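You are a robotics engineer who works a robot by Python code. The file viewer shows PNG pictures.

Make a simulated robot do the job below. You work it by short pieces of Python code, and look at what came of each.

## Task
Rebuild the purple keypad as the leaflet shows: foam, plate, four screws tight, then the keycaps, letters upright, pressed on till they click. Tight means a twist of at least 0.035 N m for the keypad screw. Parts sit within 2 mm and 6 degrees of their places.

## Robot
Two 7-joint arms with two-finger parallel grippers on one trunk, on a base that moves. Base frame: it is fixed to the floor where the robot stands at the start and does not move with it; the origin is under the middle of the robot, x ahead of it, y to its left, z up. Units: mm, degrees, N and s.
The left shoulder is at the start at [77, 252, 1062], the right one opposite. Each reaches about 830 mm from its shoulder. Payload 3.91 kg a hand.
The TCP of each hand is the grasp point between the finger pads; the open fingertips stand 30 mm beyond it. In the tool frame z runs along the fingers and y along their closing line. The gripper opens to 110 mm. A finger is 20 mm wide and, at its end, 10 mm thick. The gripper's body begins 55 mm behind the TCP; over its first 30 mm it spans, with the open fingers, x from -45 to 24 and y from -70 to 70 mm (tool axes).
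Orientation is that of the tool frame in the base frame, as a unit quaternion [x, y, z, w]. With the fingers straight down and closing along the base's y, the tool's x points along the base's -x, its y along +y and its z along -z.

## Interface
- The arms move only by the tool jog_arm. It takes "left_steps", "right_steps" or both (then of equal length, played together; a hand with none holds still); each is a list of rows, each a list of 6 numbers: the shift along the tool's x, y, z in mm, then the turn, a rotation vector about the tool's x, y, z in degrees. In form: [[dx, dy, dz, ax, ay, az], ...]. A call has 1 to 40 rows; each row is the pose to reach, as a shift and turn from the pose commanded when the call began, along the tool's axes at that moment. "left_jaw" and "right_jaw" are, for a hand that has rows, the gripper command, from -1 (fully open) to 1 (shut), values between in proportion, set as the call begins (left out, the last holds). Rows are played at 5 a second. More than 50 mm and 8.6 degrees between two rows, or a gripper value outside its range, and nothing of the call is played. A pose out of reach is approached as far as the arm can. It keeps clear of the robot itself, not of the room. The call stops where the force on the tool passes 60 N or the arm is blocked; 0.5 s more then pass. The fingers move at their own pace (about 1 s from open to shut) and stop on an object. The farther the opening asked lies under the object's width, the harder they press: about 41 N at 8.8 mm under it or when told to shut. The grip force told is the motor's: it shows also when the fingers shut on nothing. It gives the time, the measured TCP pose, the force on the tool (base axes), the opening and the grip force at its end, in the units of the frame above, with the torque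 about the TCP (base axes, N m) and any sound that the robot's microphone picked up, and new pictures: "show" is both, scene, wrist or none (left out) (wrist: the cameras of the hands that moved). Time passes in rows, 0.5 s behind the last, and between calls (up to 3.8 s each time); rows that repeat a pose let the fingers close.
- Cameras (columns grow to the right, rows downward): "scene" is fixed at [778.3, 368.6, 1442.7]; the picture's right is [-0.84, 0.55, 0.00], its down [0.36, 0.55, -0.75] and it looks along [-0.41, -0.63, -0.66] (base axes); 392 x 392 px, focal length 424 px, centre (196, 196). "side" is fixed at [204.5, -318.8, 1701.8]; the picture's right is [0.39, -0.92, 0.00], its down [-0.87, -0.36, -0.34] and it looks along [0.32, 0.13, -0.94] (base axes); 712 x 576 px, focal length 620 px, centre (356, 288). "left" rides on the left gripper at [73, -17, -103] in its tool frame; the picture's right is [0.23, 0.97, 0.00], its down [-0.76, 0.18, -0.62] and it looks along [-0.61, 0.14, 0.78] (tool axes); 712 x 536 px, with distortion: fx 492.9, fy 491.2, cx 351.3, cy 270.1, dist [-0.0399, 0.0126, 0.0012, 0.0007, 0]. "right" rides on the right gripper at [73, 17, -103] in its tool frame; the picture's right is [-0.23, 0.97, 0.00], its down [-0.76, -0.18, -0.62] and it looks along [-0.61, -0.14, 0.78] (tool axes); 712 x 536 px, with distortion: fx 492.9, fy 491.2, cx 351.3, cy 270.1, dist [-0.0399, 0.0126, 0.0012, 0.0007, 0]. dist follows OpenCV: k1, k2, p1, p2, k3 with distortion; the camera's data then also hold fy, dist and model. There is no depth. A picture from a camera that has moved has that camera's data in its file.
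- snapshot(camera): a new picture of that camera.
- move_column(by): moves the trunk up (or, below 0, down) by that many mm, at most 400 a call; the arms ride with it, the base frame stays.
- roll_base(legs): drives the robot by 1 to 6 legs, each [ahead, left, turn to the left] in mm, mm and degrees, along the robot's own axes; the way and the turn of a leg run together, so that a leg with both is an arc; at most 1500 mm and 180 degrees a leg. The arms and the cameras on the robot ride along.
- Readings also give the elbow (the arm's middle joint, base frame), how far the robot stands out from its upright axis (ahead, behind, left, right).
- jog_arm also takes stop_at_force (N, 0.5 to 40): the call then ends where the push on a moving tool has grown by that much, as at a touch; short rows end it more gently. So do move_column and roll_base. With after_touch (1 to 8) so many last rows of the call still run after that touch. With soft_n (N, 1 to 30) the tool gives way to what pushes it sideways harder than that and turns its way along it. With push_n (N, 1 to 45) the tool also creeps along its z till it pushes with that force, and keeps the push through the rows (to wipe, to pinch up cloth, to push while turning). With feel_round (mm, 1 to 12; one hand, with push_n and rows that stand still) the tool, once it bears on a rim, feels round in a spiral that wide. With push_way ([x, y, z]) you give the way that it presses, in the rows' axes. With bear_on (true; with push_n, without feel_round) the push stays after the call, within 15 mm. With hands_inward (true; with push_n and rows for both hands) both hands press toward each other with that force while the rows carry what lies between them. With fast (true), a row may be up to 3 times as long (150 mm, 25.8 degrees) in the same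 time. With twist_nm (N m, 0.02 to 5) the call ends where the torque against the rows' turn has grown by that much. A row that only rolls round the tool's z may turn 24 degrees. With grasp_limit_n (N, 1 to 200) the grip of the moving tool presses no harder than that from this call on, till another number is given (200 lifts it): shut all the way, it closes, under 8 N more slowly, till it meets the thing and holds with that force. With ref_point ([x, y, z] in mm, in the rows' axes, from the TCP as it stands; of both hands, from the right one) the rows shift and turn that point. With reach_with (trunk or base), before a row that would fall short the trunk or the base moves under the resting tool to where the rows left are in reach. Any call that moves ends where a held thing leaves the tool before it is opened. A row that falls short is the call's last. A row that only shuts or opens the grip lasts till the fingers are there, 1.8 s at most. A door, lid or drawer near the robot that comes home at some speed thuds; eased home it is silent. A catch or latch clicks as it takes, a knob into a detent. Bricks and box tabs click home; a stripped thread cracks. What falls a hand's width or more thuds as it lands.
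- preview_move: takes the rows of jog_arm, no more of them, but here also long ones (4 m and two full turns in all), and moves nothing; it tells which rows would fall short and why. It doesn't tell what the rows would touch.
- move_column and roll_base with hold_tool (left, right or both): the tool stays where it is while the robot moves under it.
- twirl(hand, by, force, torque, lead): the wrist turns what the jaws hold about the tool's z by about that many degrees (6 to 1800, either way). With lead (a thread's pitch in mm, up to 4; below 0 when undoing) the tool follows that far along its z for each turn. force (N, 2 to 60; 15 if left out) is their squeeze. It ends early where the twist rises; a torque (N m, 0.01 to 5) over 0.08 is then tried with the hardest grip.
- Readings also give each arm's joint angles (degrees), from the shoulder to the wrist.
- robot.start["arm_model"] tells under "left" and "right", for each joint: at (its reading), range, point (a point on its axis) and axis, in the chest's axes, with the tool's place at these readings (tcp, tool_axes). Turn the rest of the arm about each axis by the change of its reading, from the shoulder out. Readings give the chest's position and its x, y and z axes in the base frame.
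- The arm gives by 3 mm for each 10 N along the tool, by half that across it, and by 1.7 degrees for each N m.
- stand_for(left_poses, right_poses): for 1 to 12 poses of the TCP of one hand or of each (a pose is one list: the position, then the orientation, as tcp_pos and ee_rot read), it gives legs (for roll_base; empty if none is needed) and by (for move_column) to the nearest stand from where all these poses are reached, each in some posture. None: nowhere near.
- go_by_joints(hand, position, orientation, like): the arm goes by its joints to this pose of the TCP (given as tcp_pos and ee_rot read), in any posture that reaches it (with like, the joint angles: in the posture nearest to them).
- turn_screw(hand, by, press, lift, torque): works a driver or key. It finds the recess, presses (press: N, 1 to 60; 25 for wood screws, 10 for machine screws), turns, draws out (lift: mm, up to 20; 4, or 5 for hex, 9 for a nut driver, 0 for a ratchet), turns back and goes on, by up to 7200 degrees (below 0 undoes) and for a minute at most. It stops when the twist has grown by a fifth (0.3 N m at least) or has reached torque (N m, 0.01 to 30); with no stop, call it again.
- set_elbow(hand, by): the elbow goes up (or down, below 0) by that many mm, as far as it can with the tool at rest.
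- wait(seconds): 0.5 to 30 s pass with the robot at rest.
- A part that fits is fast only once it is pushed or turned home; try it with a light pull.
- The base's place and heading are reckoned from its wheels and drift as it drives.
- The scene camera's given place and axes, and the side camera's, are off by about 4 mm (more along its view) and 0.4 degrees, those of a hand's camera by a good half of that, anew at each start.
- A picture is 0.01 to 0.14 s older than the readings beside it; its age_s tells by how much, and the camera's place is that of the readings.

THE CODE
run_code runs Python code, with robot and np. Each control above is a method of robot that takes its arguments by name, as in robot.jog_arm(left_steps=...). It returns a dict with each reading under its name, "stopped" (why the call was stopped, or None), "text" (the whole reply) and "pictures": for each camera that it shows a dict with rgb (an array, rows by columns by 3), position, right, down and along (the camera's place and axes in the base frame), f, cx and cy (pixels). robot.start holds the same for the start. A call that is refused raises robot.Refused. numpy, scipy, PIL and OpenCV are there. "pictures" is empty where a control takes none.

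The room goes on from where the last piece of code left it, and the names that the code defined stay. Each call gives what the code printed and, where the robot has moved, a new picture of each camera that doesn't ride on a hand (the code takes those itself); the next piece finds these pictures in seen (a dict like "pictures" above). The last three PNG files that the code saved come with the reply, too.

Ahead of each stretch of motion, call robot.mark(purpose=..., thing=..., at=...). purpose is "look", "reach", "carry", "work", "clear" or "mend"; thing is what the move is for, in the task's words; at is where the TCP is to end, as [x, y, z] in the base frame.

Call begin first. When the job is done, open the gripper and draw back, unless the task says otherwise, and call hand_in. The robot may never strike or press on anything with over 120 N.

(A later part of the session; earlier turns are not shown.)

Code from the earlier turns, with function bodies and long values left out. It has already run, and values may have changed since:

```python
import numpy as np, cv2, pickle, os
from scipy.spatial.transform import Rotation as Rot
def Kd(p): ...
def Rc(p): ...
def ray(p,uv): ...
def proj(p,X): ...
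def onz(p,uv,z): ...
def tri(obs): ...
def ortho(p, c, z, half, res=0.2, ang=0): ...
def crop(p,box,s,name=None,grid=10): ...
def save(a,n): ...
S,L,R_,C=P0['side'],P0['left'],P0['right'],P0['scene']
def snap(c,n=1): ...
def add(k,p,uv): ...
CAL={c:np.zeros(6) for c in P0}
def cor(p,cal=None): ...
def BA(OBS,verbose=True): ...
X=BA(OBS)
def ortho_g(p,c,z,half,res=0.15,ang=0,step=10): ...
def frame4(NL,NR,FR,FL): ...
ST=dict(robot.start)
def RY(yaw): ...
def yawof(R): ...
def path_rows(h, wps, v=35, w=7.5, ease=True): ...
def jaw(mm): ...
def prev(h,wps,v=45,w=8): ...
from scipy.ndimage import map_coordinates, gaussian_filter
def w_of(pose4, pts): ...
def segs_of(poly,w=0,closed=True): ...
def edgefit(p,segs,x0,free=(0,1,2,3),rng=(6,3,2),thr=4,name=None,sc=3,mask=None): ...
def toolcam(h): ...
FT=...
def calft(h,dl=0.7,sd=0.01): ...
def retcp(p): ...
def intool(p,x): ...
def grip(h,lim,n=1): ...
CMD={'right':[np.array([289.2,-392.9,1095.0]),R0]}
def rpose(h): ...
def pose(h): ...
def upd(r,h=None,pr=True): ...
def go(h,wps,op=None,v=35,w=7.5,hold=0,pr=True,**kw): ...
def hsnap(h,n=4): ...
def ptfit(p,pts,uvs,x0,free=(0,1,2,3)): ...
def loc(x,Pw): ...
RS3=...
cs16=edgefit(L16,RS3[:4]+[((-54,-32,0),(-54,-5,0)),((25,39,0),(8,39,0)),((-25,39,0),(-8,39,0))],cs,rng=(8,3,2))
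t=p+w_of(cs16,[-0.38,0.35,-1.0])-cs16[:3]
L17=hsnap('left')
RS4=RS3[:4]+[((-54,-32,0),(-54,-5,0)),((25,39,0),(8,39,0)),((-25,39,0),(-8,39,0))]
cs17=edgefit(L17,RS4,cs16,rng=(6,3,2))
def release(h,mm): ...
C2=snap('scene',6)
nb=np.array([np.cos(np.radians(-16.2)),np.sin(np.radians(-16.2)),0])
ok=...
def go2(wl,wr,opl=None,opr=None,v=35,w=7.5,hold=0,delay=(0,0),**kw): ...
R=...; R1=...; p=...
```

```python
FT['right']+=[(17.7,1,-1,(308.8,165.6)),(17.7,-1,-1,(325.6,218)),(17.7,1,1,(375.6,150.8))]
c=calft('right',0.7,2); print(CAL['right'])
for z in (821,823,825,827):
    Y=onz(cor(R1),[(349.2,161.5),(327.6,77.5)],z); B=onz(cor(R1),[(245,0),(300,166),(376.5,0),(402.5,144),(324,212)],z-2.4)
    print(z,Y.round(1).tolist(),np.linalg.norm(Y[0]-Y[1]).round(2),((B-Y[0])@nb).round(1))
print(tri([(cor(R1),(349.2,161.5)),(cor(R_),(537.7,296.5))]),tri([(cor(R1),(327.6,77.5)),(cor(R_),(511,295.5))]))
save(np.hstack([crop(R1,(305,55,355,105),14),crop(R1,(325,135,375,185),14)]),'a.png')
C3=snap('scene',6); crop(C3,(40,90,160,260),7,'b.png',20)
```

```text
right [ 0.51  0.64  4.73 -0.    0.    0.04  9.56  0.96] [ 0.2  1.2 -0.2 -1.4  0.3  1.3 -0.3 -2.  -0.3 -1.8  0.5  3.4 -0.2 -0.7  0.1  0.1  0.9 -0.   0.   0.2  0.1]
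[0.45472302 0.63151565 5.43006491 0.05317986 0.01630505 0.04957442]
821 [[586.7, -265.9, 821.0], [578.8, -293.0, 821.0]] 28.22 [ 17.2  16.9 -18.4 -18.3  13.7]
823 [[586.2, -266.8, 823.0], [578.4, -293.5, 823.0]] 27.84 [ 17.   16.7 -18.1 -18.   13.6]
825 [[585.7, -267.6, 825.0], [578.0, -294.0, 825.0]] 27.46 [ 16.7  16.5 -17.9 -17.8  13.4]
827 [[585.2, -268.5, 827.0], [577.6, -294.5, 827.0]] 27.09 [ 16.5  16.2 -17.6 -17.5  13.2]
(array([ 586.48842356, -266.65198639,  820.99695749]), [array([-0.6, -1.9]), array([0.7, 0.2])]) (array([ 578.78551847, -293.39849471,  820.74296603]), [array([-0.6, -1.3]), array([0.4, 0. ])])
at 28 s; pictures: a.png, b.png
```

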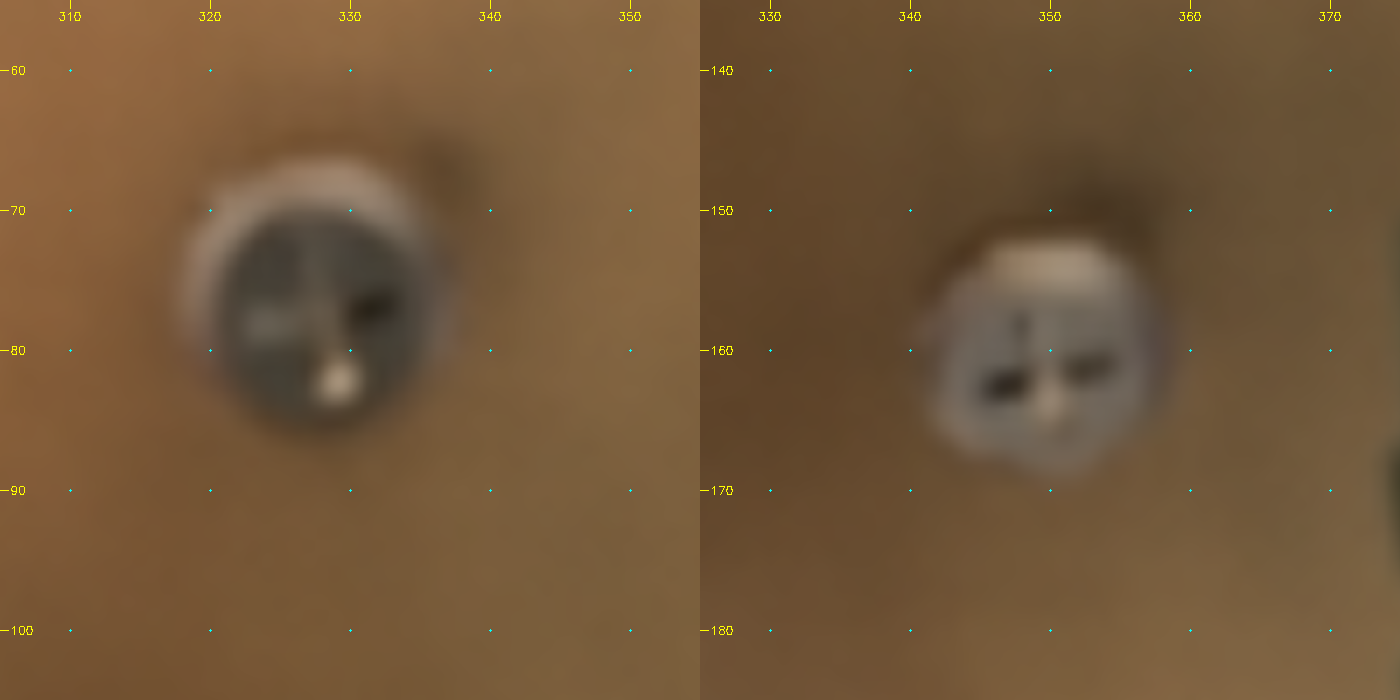

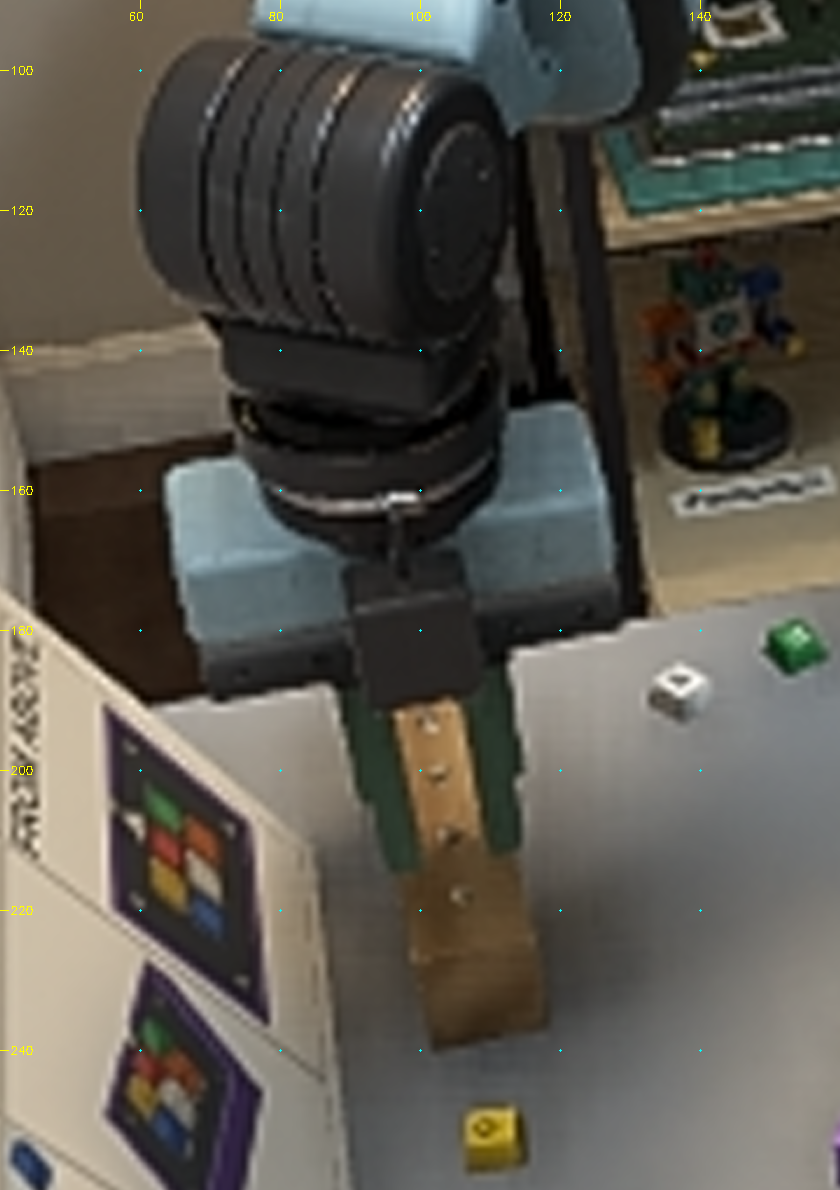

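```python
def down(h,xy,R,z_slow,z_end,f=2.5,step=1.2,op=None,**kw):
    p0,Ra=pose(h); R=R if isinstance(R,Rot) else RY(R)
    n=max(1,int(np.ceil((p0[2]-z_slow)/5))); zs=list(np.linspace(p0[2],z_slow,n+1)[1:])+list(np.arange(z_slow-step,z_end-1e-6,-step))
    rows=[]
    for i,z in enumerate(zs):
        k=min(1,(i+1)/max(1,n-1)); q=np.r_[p0[:2]+(np.array(xy[:2])-p0[:2])*k,z]
        rows.append([float(x) for x in np.r_[Ra.inv().apply(q-p0),k*np.degrees((Ra.inv()*R).as_rotvec())]])
    if op is not None: kw[h+'_jaw']=jaw(op)
    r=robot.jog_arm(**{h+'_steps':rows},stop_at_force=f,**kw); upd(r,h)
    CMD[h]=[np.r_[xy[:2],rpose(h)[0][2] if r['stopped'] else zs[-1]],R]; print('  rows z',np.round(zs,1))
    return r
def upd(r,h=None,pr=True):
    ST.update({k:v for k,v in r.items() if k!='pictures'})
    if pr:
        for hh in ([h] if h else ['left','right']):
            p,R=rpose(hh); print(hh,'t',r.get('time_s'),'pos',p,'ypr',yawof(R).round(2),'F',ST[hh+'_force'],'T',ST[hh+'_torque'],'open',ST[hh+'_opening'],'gf',ST[hh+'_grasp_force'],'J',np.round(ST[hh+'_joint angles']).astype(int),'stopped:',r.get('stopped'))
        ex={k:v for k,v in r.items() if k not in robot.start and not k.startswith('stopped in')}
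        if ex: print('  extra',ex)
    return r
r=down('right',(586.4,-266.4),73.8,855,846,op=14)
R2=hsnap('right'); crop(R2,(280,70,420,240),7,'a.png',20)
```

```text
right t 30.4 pos [ 586.6 -266.1  850.8] ypr [73.83  0.    0.  ] F [-1.1, -1.6, -0.1] T [-0.03, 0.02, 0.01] open 13.6 gf 0.1 J [-39 142  56  86 108 -70 -33] stopped: stopped in row 11 (right hand): the force on the tool changed by as much as was asked; the commanded pose now lies on the row's line, as far along as the tool got
  extra {"right joints allow a turn about the tool's z of": [200.0, -140.0]}
  rows z [867.8 863.5 859.2 855.  853.8 852.6 851.4 850.2 849.  847.8 846.6]
  read-cmd [0.2 0.3 0. ] cam-cmd [-1.8  0.3 -1.8] rot [ 0.11  0.16 -0.06]
at 30 s; pictures: scene, side, a.png
```

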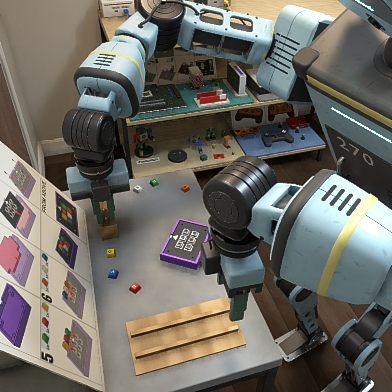

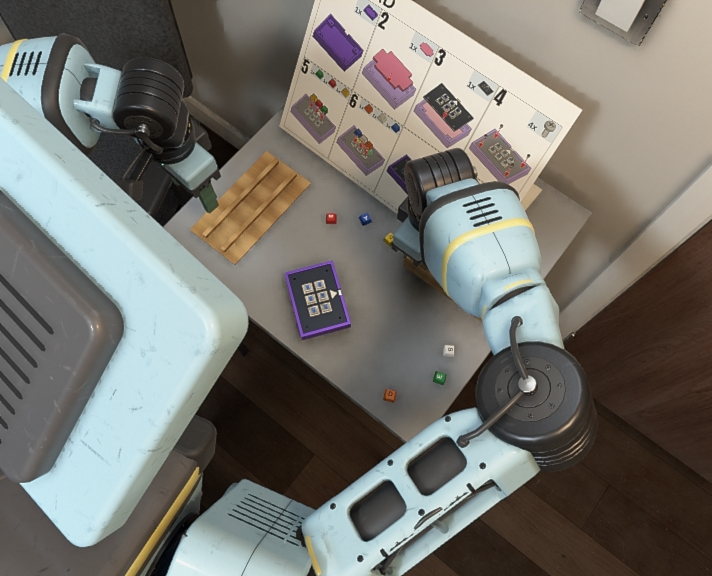

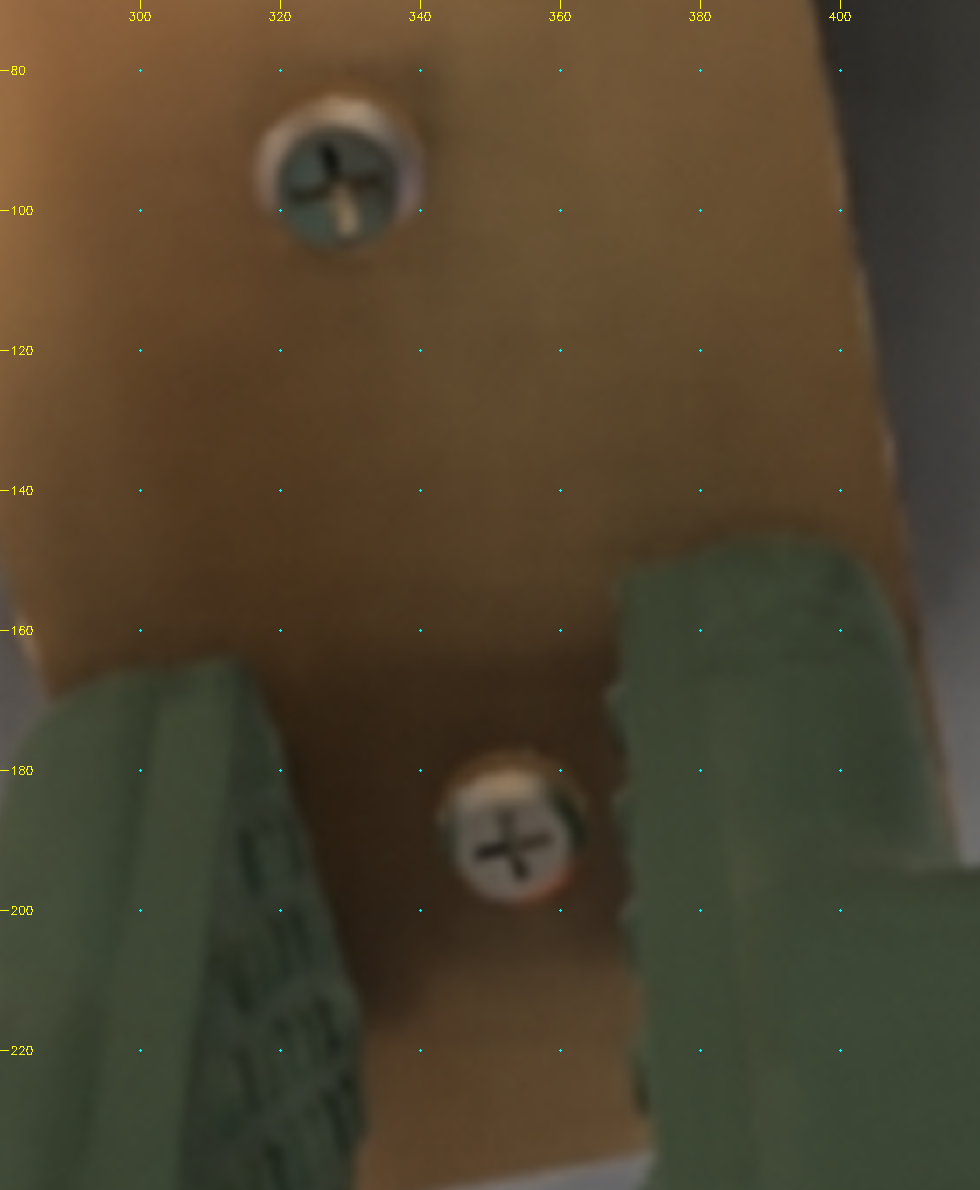

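```python
def tl(h,uv,z): return onz(cor(toolcam(h)),uv,z)
for z in (27,28,29,30):
    Y=tl('right',[(353.2,190.7),(328.2,96.8)],z); print(z,Y.round(2).tolist(),np.linalg.norm(Y[0]-Y[1]).round(2))
CMD['right'][0][2]=849.8
Y=tl('right',(353.2,190.7),28)
p,R=pose('right')
r=go('right',[(p+R.apply([Y[0],Y[1],-0.1]),R)],hold=1)
r=grip('right',10)
R3=hsnap('right'); crop(R3,(280,70,420,240),7,'a.png',20)
```

```text
27 [[0.08, 1.13, 27.0], [28.3, 1.05, 27.0]] 28.23
28 [[-0.47, 1.01, 28.0], [27.98, 0.92, 28.0]] 28.45
29 [[-1.02, 0.88, 29.0], [27.66, 0.8, 29.0]] 28.67
30 [[-1.57, 0.76, 30.0], [27.33, 0.68, 30.0]] 28.9
right t 30.8 pos [ 585.8 -265.1  850.6] ypr [73.83  0.    0.  ] F [0.6, 0.1, 0.3] T [0.0, -0.01, 0.0] open 13.7 gf 0.2 J [-38 142  56  86 108 -70 -33] stopped: None
  extra {"right joints allow a turn about the tool's z of": [200.0, -140.0]}
right t 31.6 pos [ 585.7 -265.1  850.6] ypr [73.83  0.    0.  ] F [0.1, 0.3, 0.4] T [0.03, -0.01, 0.0] open 4.5 gf 35.1 J [-38 142  56  86 108 -70 -33] stopped: None
  extra {'left_mean force': [-0.02, 0.18, -0.04], 'right_mean force': [-0.01, -0.33, -0.25], "right joints allow a turn about the tool's z of": [200.0, -140.0]}
  read-cmd [0.1 0.6 0.7] cam-cmd [-0.1  0.1 -0.5] rot [ 0.09  0.06 -0.02]
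at 32 s; pictures: scene, side, a.png
```

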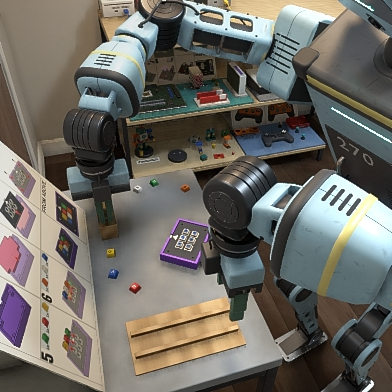

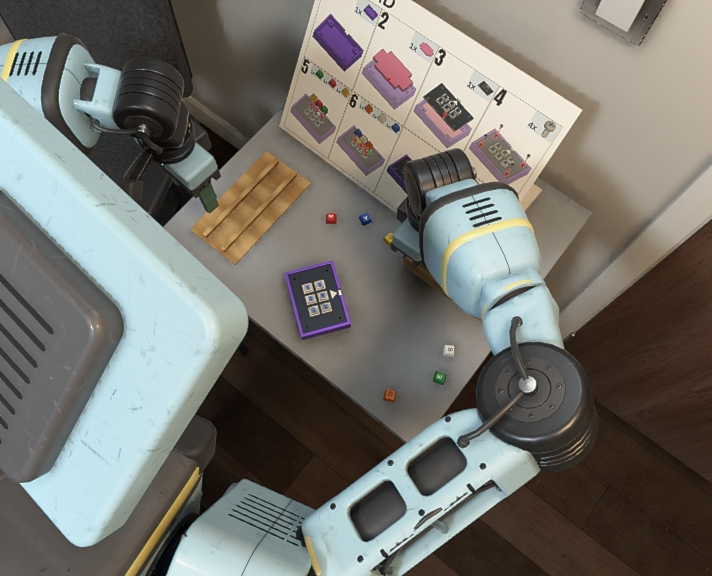

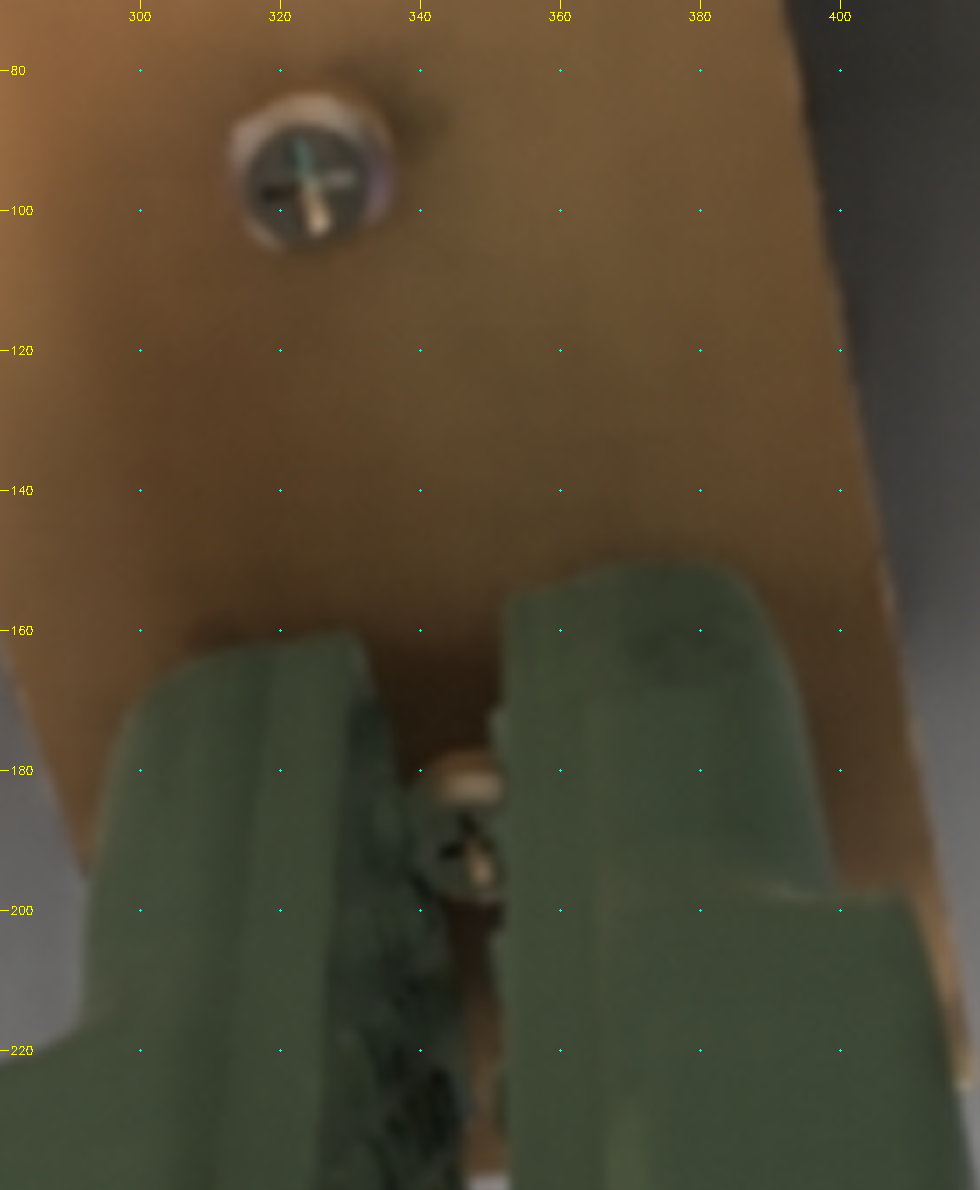

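```python
KP=np.array([464.8,-142.3,797.7,-51.7])
HOLE={'NR':(40,26,0),'FR':(40,-26,0),'NL':(-40,26,0),'FL':(-40,-26,0)}
t=w_of(KP,HOLE['NR'])
robot.mark(purpose='carry',thing='screw',at=[float(t[0]),float(t[1]),832])
p,R=pose('right')
r=go('right',[(p+[0,0,14],R)],v=5)
R4=hsnap('right',2); 
r=go('right',[(p+[0,0,24],R),((t[0]+12,t[1]-7,868),41),((t[0],t[1],858),38.3),((t[0],t[1],845),38.3)],v=28,hold=2)
R5=hsnap('right'); crop(R5,(100,0,660,420),2.5,'a.png',20); save(np.hstack([crop(R4,(300,140,390,240),8),crop(R5,(300,140,390,240),8)]),'b.png')
```

```text
right t 32.8 pos [ 586.4 -265.3  863.9] ypr [73.83  0.    0.  ] F [0.0, -0.5, 0.6] T [0.01, 0.0, 0.0] open 5.1 gf 10.5 J [-37 142  56  86 108 -72 -33] stopped: None
  extra {"right joints allow a turn about the tool's z of": [200.0, -140.0]}
  read-cmd [0.8 0.4 0. ] cam-cmd [-0.7  0.7 -1. ] rot [ 0.07  0.05 -0.06]
right t 34.9 pos [ 448.6 -187.9  844.9] ypr [38.43 -0.    0.36] F [-0.1, -0.9, 0.2] T [0.01, 0.0, 0.01] open 5.1 gf 10.3 J [-35 139  58 119  98 -68  33] stopped: None
  extra {'left_mean force': [0.32, -0.38, -0.07], 'right_mean force': [0.02, 0.1, -0.58], "right joints allow a turn about the tool's z of": [140.0, -200.0]}
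  read-cmd [-0.9 -0.4 -0.1] cam-cmd [-1.7 -0.7  0.1] rot [0.2  0.08 0.06]
at 35 s; pictures: scene, side, a.png, b.png
```

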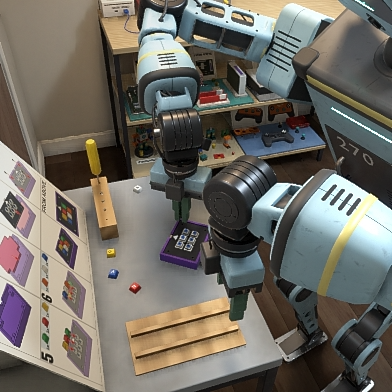

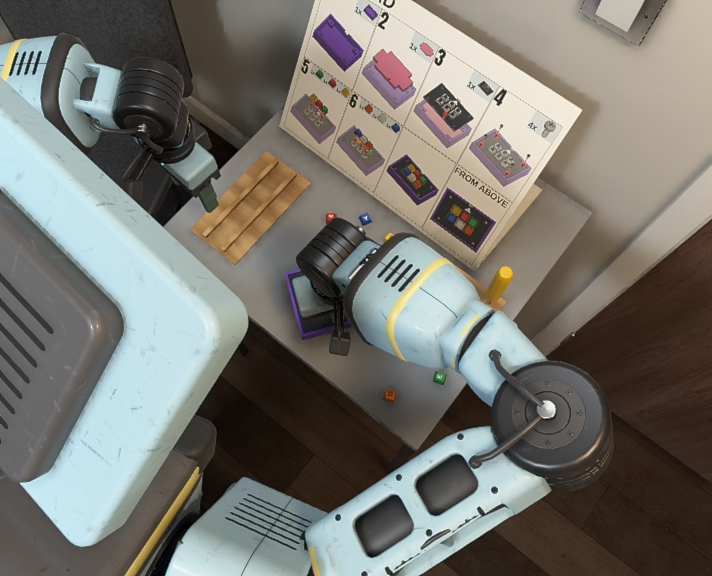

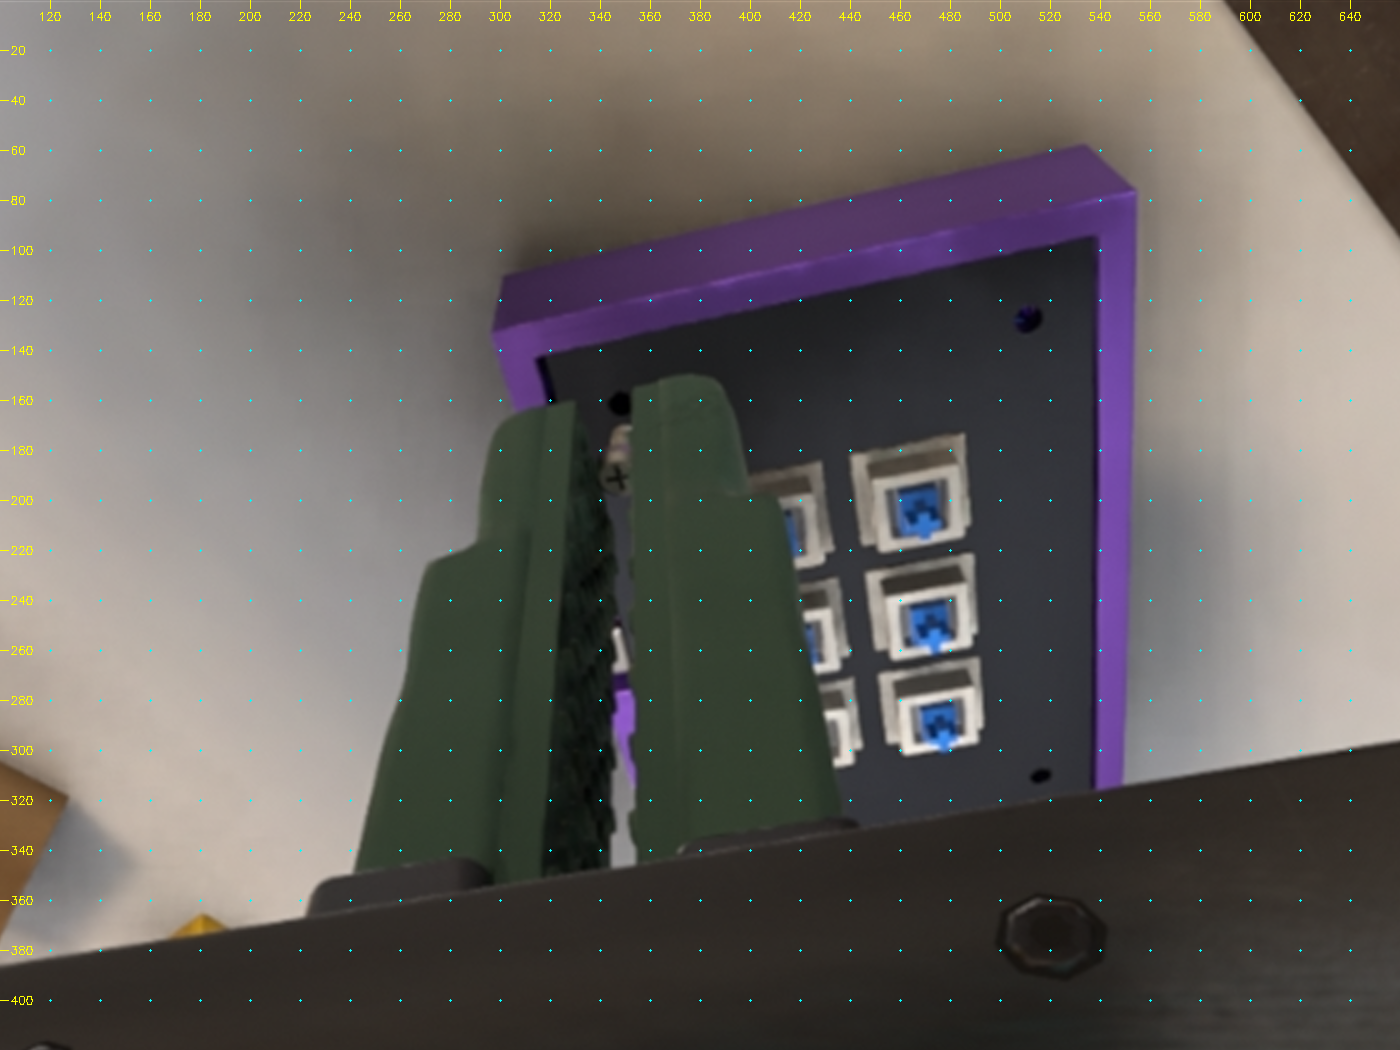

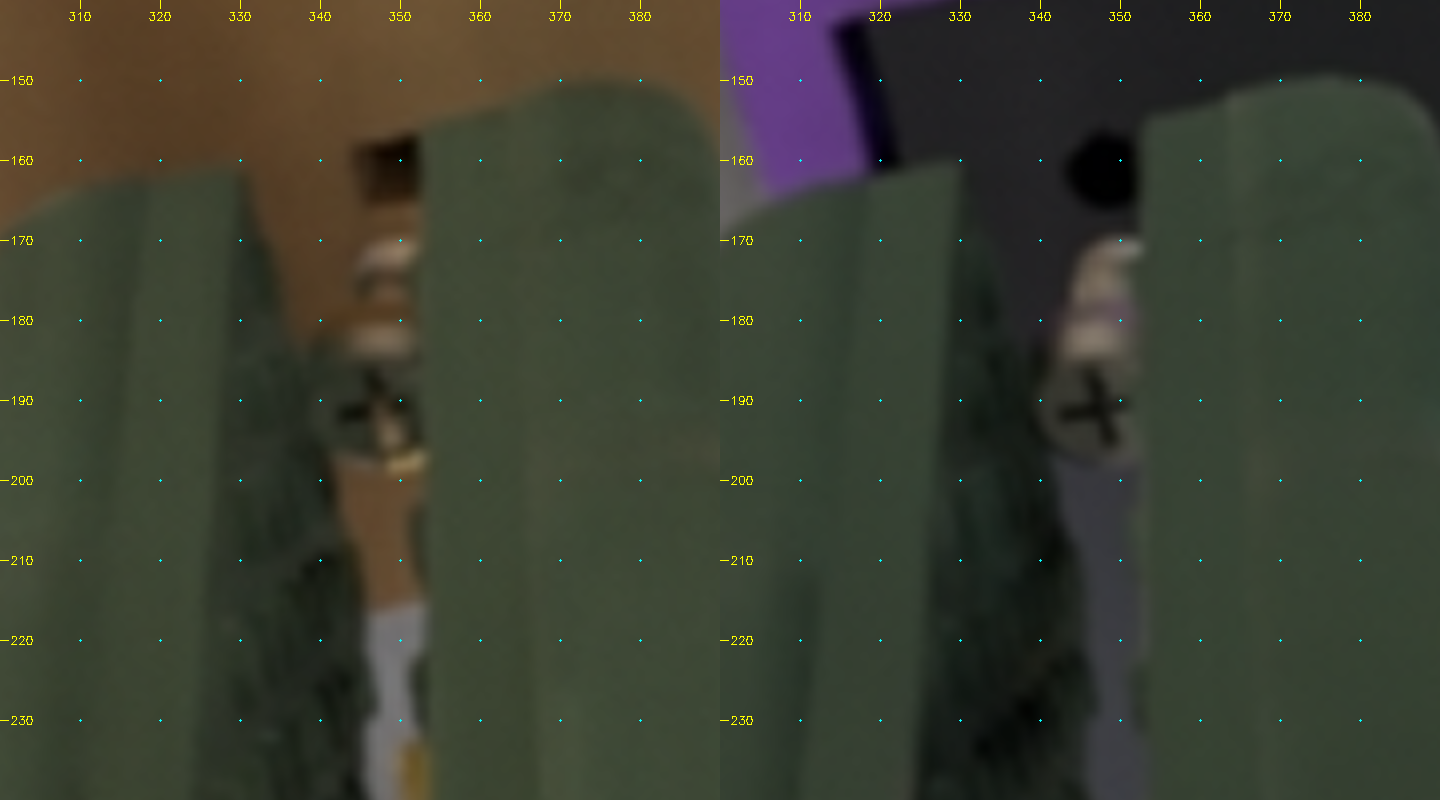

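```python
def fmask(h,op,extra=None):
    q=cor(toolcam(h)); m=np.zeros((536,712),np.uint8)
    boxes=[]
    for s in (1,-1):
        boxes+= [[(x,s*y,z) for x in (-11,11) for y in (op/2-0.5,op/2+12) for z in (5,31)],[(x,s*y,z) for x in (-12,12) for y in (op/2-0.5,op/2+18) for z in (-55,14)]]
    if extra is not None: boxes.append(extra)
    for b in boxes: cv2.fillConvexPoly(m,cv2.convexHull(proj(q,np.array(b,float)).round().astype(np.int32)),1)
    m=cv2.dilate(m,np.ones((5,5),np.uint8))
    return lambda uv: m[np.clip(uv[:,1].round().astype(int),0,535),np.clip(uv[:,0].round().astype(int),0,711)]==0
k5=ptfit(R5,[HOLE['NR'],HOLE['FR'],HOLE['FL']],[(348.5,161.5),(511.2,127.6),(516.4,310.4)],KP)
CASE=segs_of([(54,-39),(54,39)],2,False)+segs_of([(54,-39),(-54,-39),(-54,39),(-6,39)],2,False)+segs_of([(6,39),(54,39)],2,False)+segs_of([(6,34.8),(49.8,34.8),(49.8,-34.8),(-49.8,-34.8),(-49.8,34.8),(-6,34.8)],2,False)
c5=edgefit(R5,CASE,k5,rng=(4,2),mask=fmask('right',5),name='a.png')
print(intool(R5,np.r_[w_of(k5,HOLE['NR']),0]),intool(R5,np.r_[w_of(c5,HOLE['NR']),0]))
print(loc(c5,onz(cor(R5),[(348.5,161.5),(511.2,127.6),(516.4,310.4)],c5[2])).round(2))
for z in (27,28,29): print(z,tl('right',(347,191),z).round(2), 'block hole',tl('right',(348.7,161.5),z+2.4+14).round(2))
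for z in (36,38,40): print(z,tl('right',(349,169.3),z).round(2))
```

```text
ptfit [ 465.58 -142.5   797.19  -51.93] [-0.  -0.2 -0.1  0.2  0.1 -0. ]
fit [ 465.92 -142.88  796.89  -51.88] n 277 mad 0.37 seg [-0.4, 0.3, None, None, -0.3, -1.1, -0.4, -0.3, None, None]
[ -0.39  -0.48  47.81 -38.3 ] [ -0.44  -1.02  48.11 -38.3 ]
[[ 39.86  25.49   0.  ]
 [ 39.92 -26.64   0.  ]
 [-40.29 -26.49   0.  ]]
27 [ 0.39 -0.65 27.  ] block hole [ 1.63  0.09 43.4 ]
28 [-0.16 -0.78 28.  ] block hole [ 1.16 -0.02 44.4 ]
29 [-0.7  -0.92 29.  ] block hole [ 0.68 -0.14 45.4 ]
36 [ 2.61  0.44 36.  ]
38 [ 1.62  0.21 38.  ]
40 [ 0.64 -0.03 40.  ]
at 35 s; pictures: a.png
```

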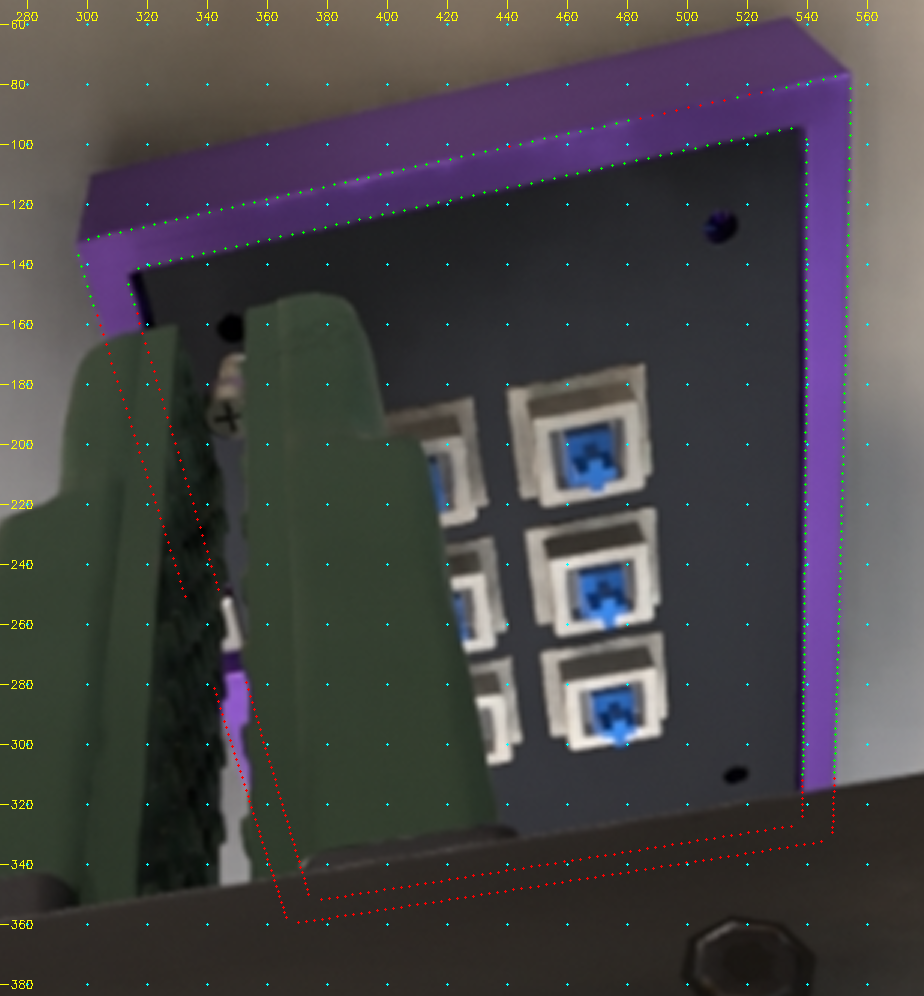

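```python
TIP=np.array([0.05,-0.15,0])
p,R=pose('right'); t=w_of(k5,HOLE['NR'])-R.apply(TIP); t[2]=k5[2]+39.8
r=go('right',[(t,R)],v=5,hold=1)
R6=hsnap('right'); c6=edgefit(R6,CASE,c5,rng=(5,3,2),mask=fmask('right',5))
print('plate hole',intool(R6,np.r_[w_of(c6,[39.9,25.45,0]),0]))
def gam(p,g=0.6): return (255*(p['rgb']/255.)**g).astype(np.uint8)
crop(gam(R6),(300,130,390,220),10,'a.png')
```

```text
right t 36.0 pos [ 448.9 -186.5  837. ] ypr [38.43 -0.    0.36] F [0.0, 0.1, 0.4] T [-0.02, -0.06, -0.03] open 5.1 gf 11.1 J [-36 140  58 118  97 -67  34] stopped: None
  extra {"right joints allow a turn about the tool's z of": [140.0, -200.0]}
  read-cmd [-1.2  1.   0. ] cam-cmd [-2.   0.1 -0.9] rot [0.21 0.21 0.18]
fit [ 465.25 -146.15  803.76  -51.81] n 256 mad 0.15 seg [1.2, -0.0, None, None, -13.6, None, -0.0, -0.0, None, None]
plate hole [  2.42  -2.35  33.23 -38.3 ]
at 36 s; pictures: scene, side, a.png
```

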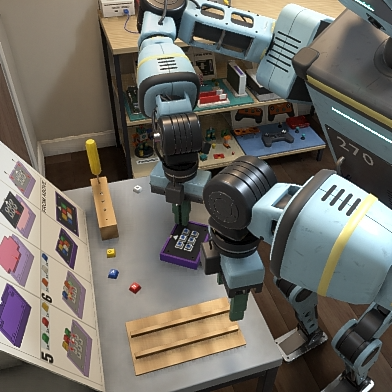

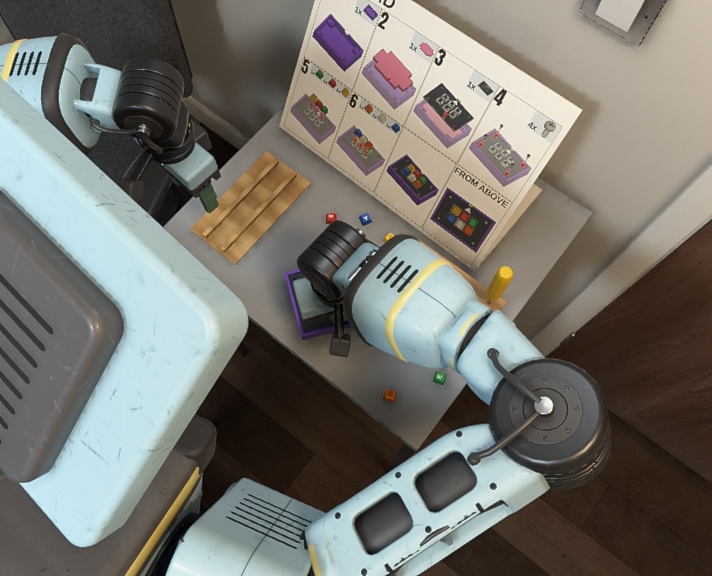

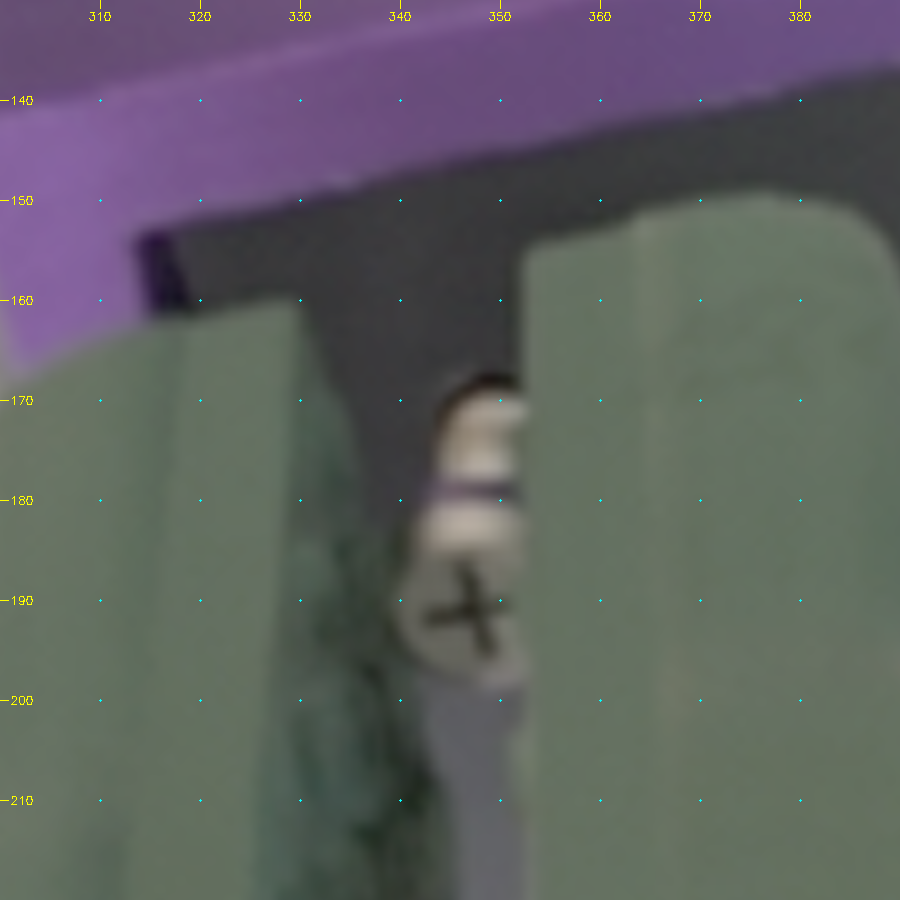

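```python
SW={'Q':(-19.05,9.525),'W':(0,9.525),'E':(19.05,9.525),'A':(-19.05,-9.525),'S':(0,-9.525),'D':(19.05,-9.525)}
def plate_segs(p,x,keys=SW,rim=(0.1,0.55),holes=()):
    c=loc(x,cor(p)['position']); sg=[]
    for k in keys:
        m=np.array(SW[k]); d=c[:2]-m; ax=int(abs(d[1])>abs(d[0]))
        for a in (0,1):
            for s in (1,-1):
                n=np.zeros(2); n[a]=s; t=np.array([-n[1],n[0]]); face=(d@n)>7.35
                if a==ax and not face: continue
                if not face and -(d@n)/c[2]>0.2: continue
                hgt=0 if face else 1.8
                sg.append((np.r_[m+7.35*(n+t*.9),hgt],np.r_[m+7.35*(n-t*.9),hgt]))
    for k in holes:
        sg+=segs_of([(HOLE[k][0]+1.9*np.cos(a),HOLE[k][1]+1.9*np.sin(a)) for a in np.arange(8)*np.pi/4])
    if rim is not None: sg+=[(a+np.r_[rim,0],b+np.r_[rim,0]) for a,b in CASE]
    return sg
import io,contextlib
def quiet(fn,*a,**k):
    b=io.StringIO()
    with contextlib.redirect_stdout(b): r=fn(*a,**k)
    return r,b.getvalue()
def coarse(p,segs,x0,mask,rad=3,zr=2):
    q=cor(p); g=gaussian_filter(np.sqrt(p['rgb'].astype(float)),(1,1,0)); gx=np.gradient(g,axis=1); gy=np.gradient(g,axis=0)
    A=[];D=[]
    for a,b in segs:
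        a=np.array(a,float);b=np.array(b,float); l=np.linalg.norm(b-a)
        for t in np.linspace(.15,.85,max(2,int(l/2.5))): A.append(a+(b-a)*t); D.append((b-a)/l)
    A=np.array(A);D=np.array(D); W=w_of(x0,A); uv=proj(q,W); t=proj(q,w_of(x0,A+D*.1))-uv; t/=np.linalg.norm(t,axis=1)[:,None]; n=np.c_[-t[:,1],t[:,0]]
    ok=(uv[:,0]>12)&(uv[:,0]<700)&(uv[:,1]>12)&(uv[:,1]<(290+uv[:,0]*.15 if p['cam']=='left' else 385-uv[:,0]*.15))
    if mask is not None: ok&=mask(uv)
    W=W[ok];n=n[ok]; best=(-1,None)
    for dz in np.arange(-zr,zr+.1,1):
      for dx in np.arange(-rad,rad+.1,.4):
        for dy in np.arange(-rad,rad+.1,.4):
            u=proj(q,W+[dx,dy,dz]).round().astype(int); u[:,0]=u[:,0].clip(0,711); u[:,1]=u[:,1].clip(0,535)
            s=np.linalg.norm(gx[u[:,1],u[:,0]]*n[:,:1]+gy[u[:,1],u[:,0]]*n[:,1:],axis=1).sum()
            if s>best[0]: best=(s,np.array([dx,dy,dz,0]))
    return np.array(x0)+best[1]
def fitplate(p,x0,name=None,extra=None,**k):
    sg=plate_segs(p,x0,**k); m=fmask(p['cam'],p['open'],extra); x=coarse(p,sg,x0,m)
    x,txt=quiet(edgefit,p,sg,x,rng=(2.5,2,1.5),mask=m,name=name); print(txt[:txt.find('seg')]); return x
k5b=fitplate(R5,KP,holes=['FR','FL'],name='a.png'); k6=fitplate(R6,KP,holes=['FR','FL'],name='b.png')
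print(intool(R6,np.r_[w_of(k6,HOLE['NR']),0]))
```

```text
fit [ 465.53 -142.87  797.98  -51.86] n 416 mad 0.39 
fit [ 465.64 -142.96  798.81  -51.8 ] n 375 mad 0.35 
[  0.23  -0.64  38.18 -38.3 ]
at 36 s; pictures: a.png, b.png
```

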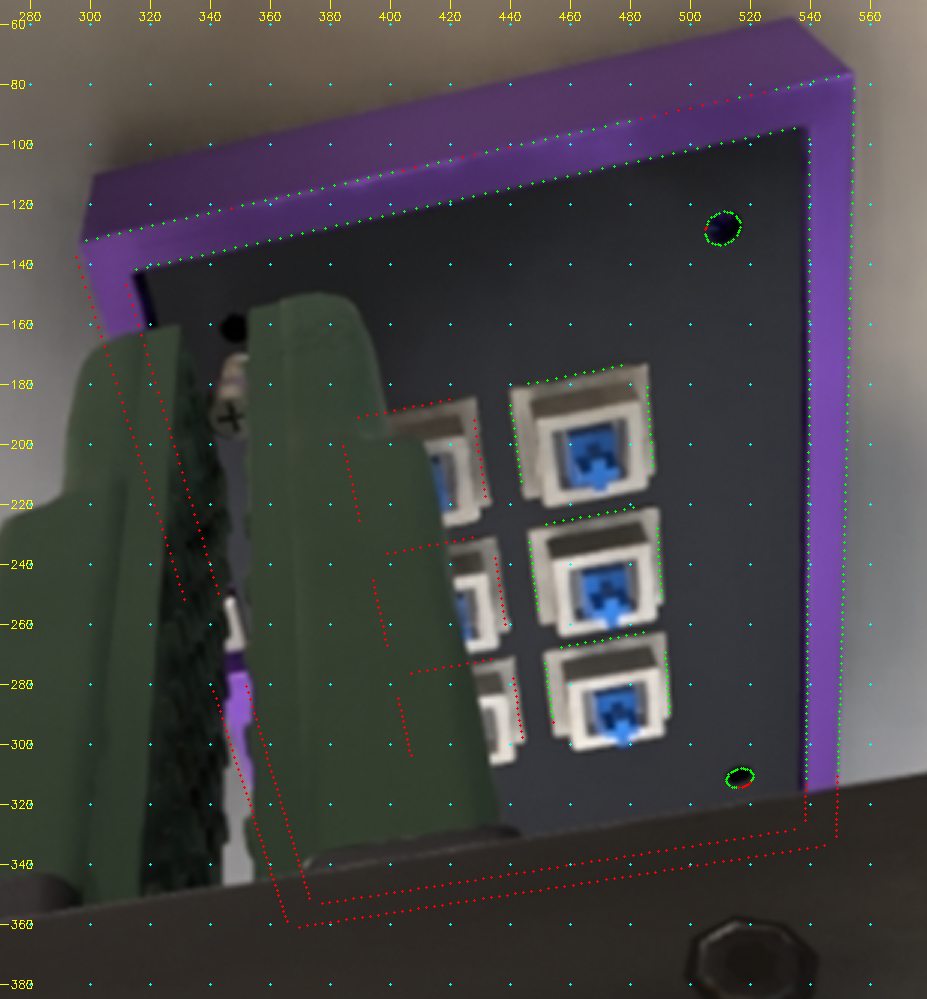

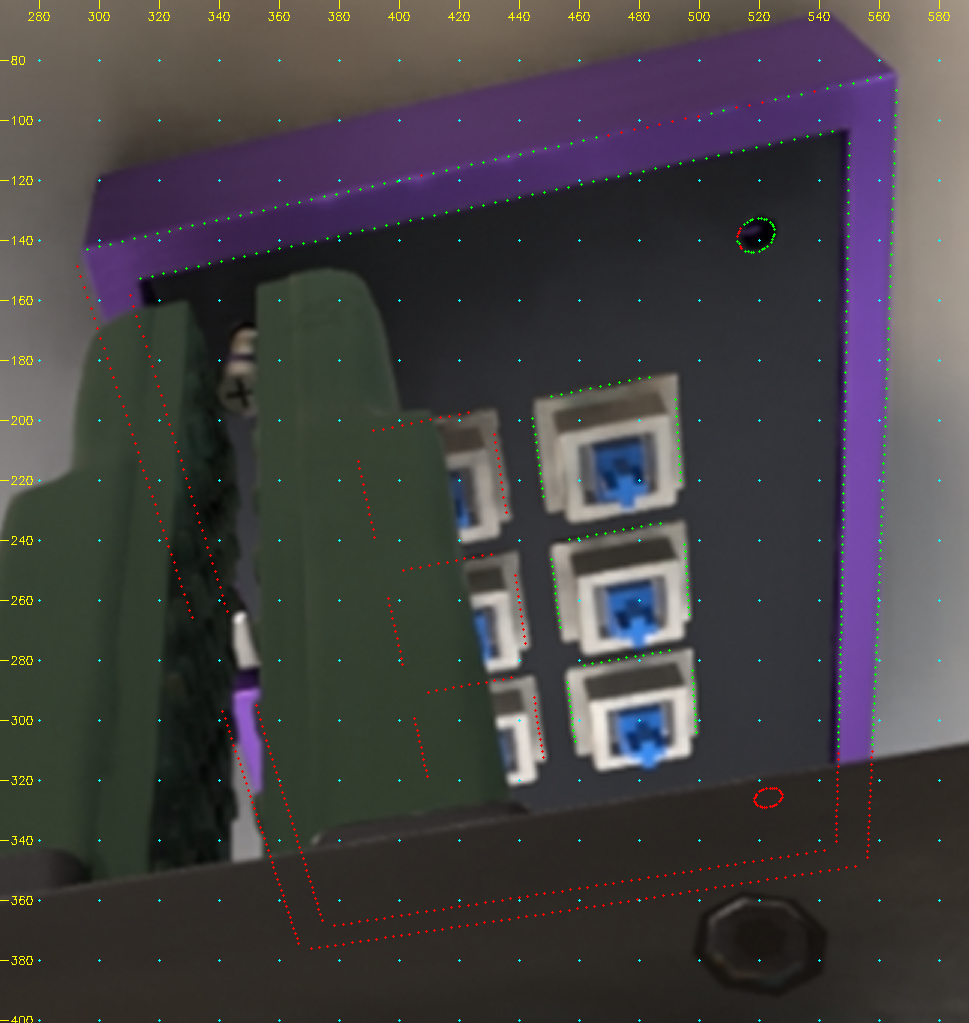

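```python
p,R=pose('right')
r=go('right',[(p+R.apply([-0.2,-0.1,1]),R),(p+R.apply([-0.2,-0.1,3]),R),(p+R.apply([-0.2,-0.55,4.5]),R),(p+R.apply([-0.2,-0.55,10]),R)],v=0.8,stop_at_force=2.5)
R7=hsnap('right'); crop(gam(R7),(280,120,400,230),9,'a.png')
k7=fitplate(R7,k6,holes=['FR']); print(intool(R7,np.r_[w_of(k7,HOLE['NR']),0]))
```

```text
right t 38.7 pos [ 450.8 -187.2  830.1] ypr [38.43 -0.    0.36] F [-0.9, -0.2, 0.7] T [0.0, 0.02, 0.02] open 5.1 gf 10.0 J [-37 140  57 118  96 -66  33] stopped: stopped in row 11 (right hand): the force on the tool changed by as much as was asked; the commanded pose now lies on the row's line, as far along as the tool got
  extra {"right joints allow a turn about the tool's z of": [140.0, -200.0]}
  read-cmd [0. 0. 0.] cam-cmd [-1.3  0.5  0.2] rot [0.18 0.17 0.11]
fit [ 464.71 -142.82  799.2   -51.85] n 327 mad 0.24 
[  1.65   0.31  30.9  -38.3 ]
at 39 s; pictures: scene, side, a.png
```

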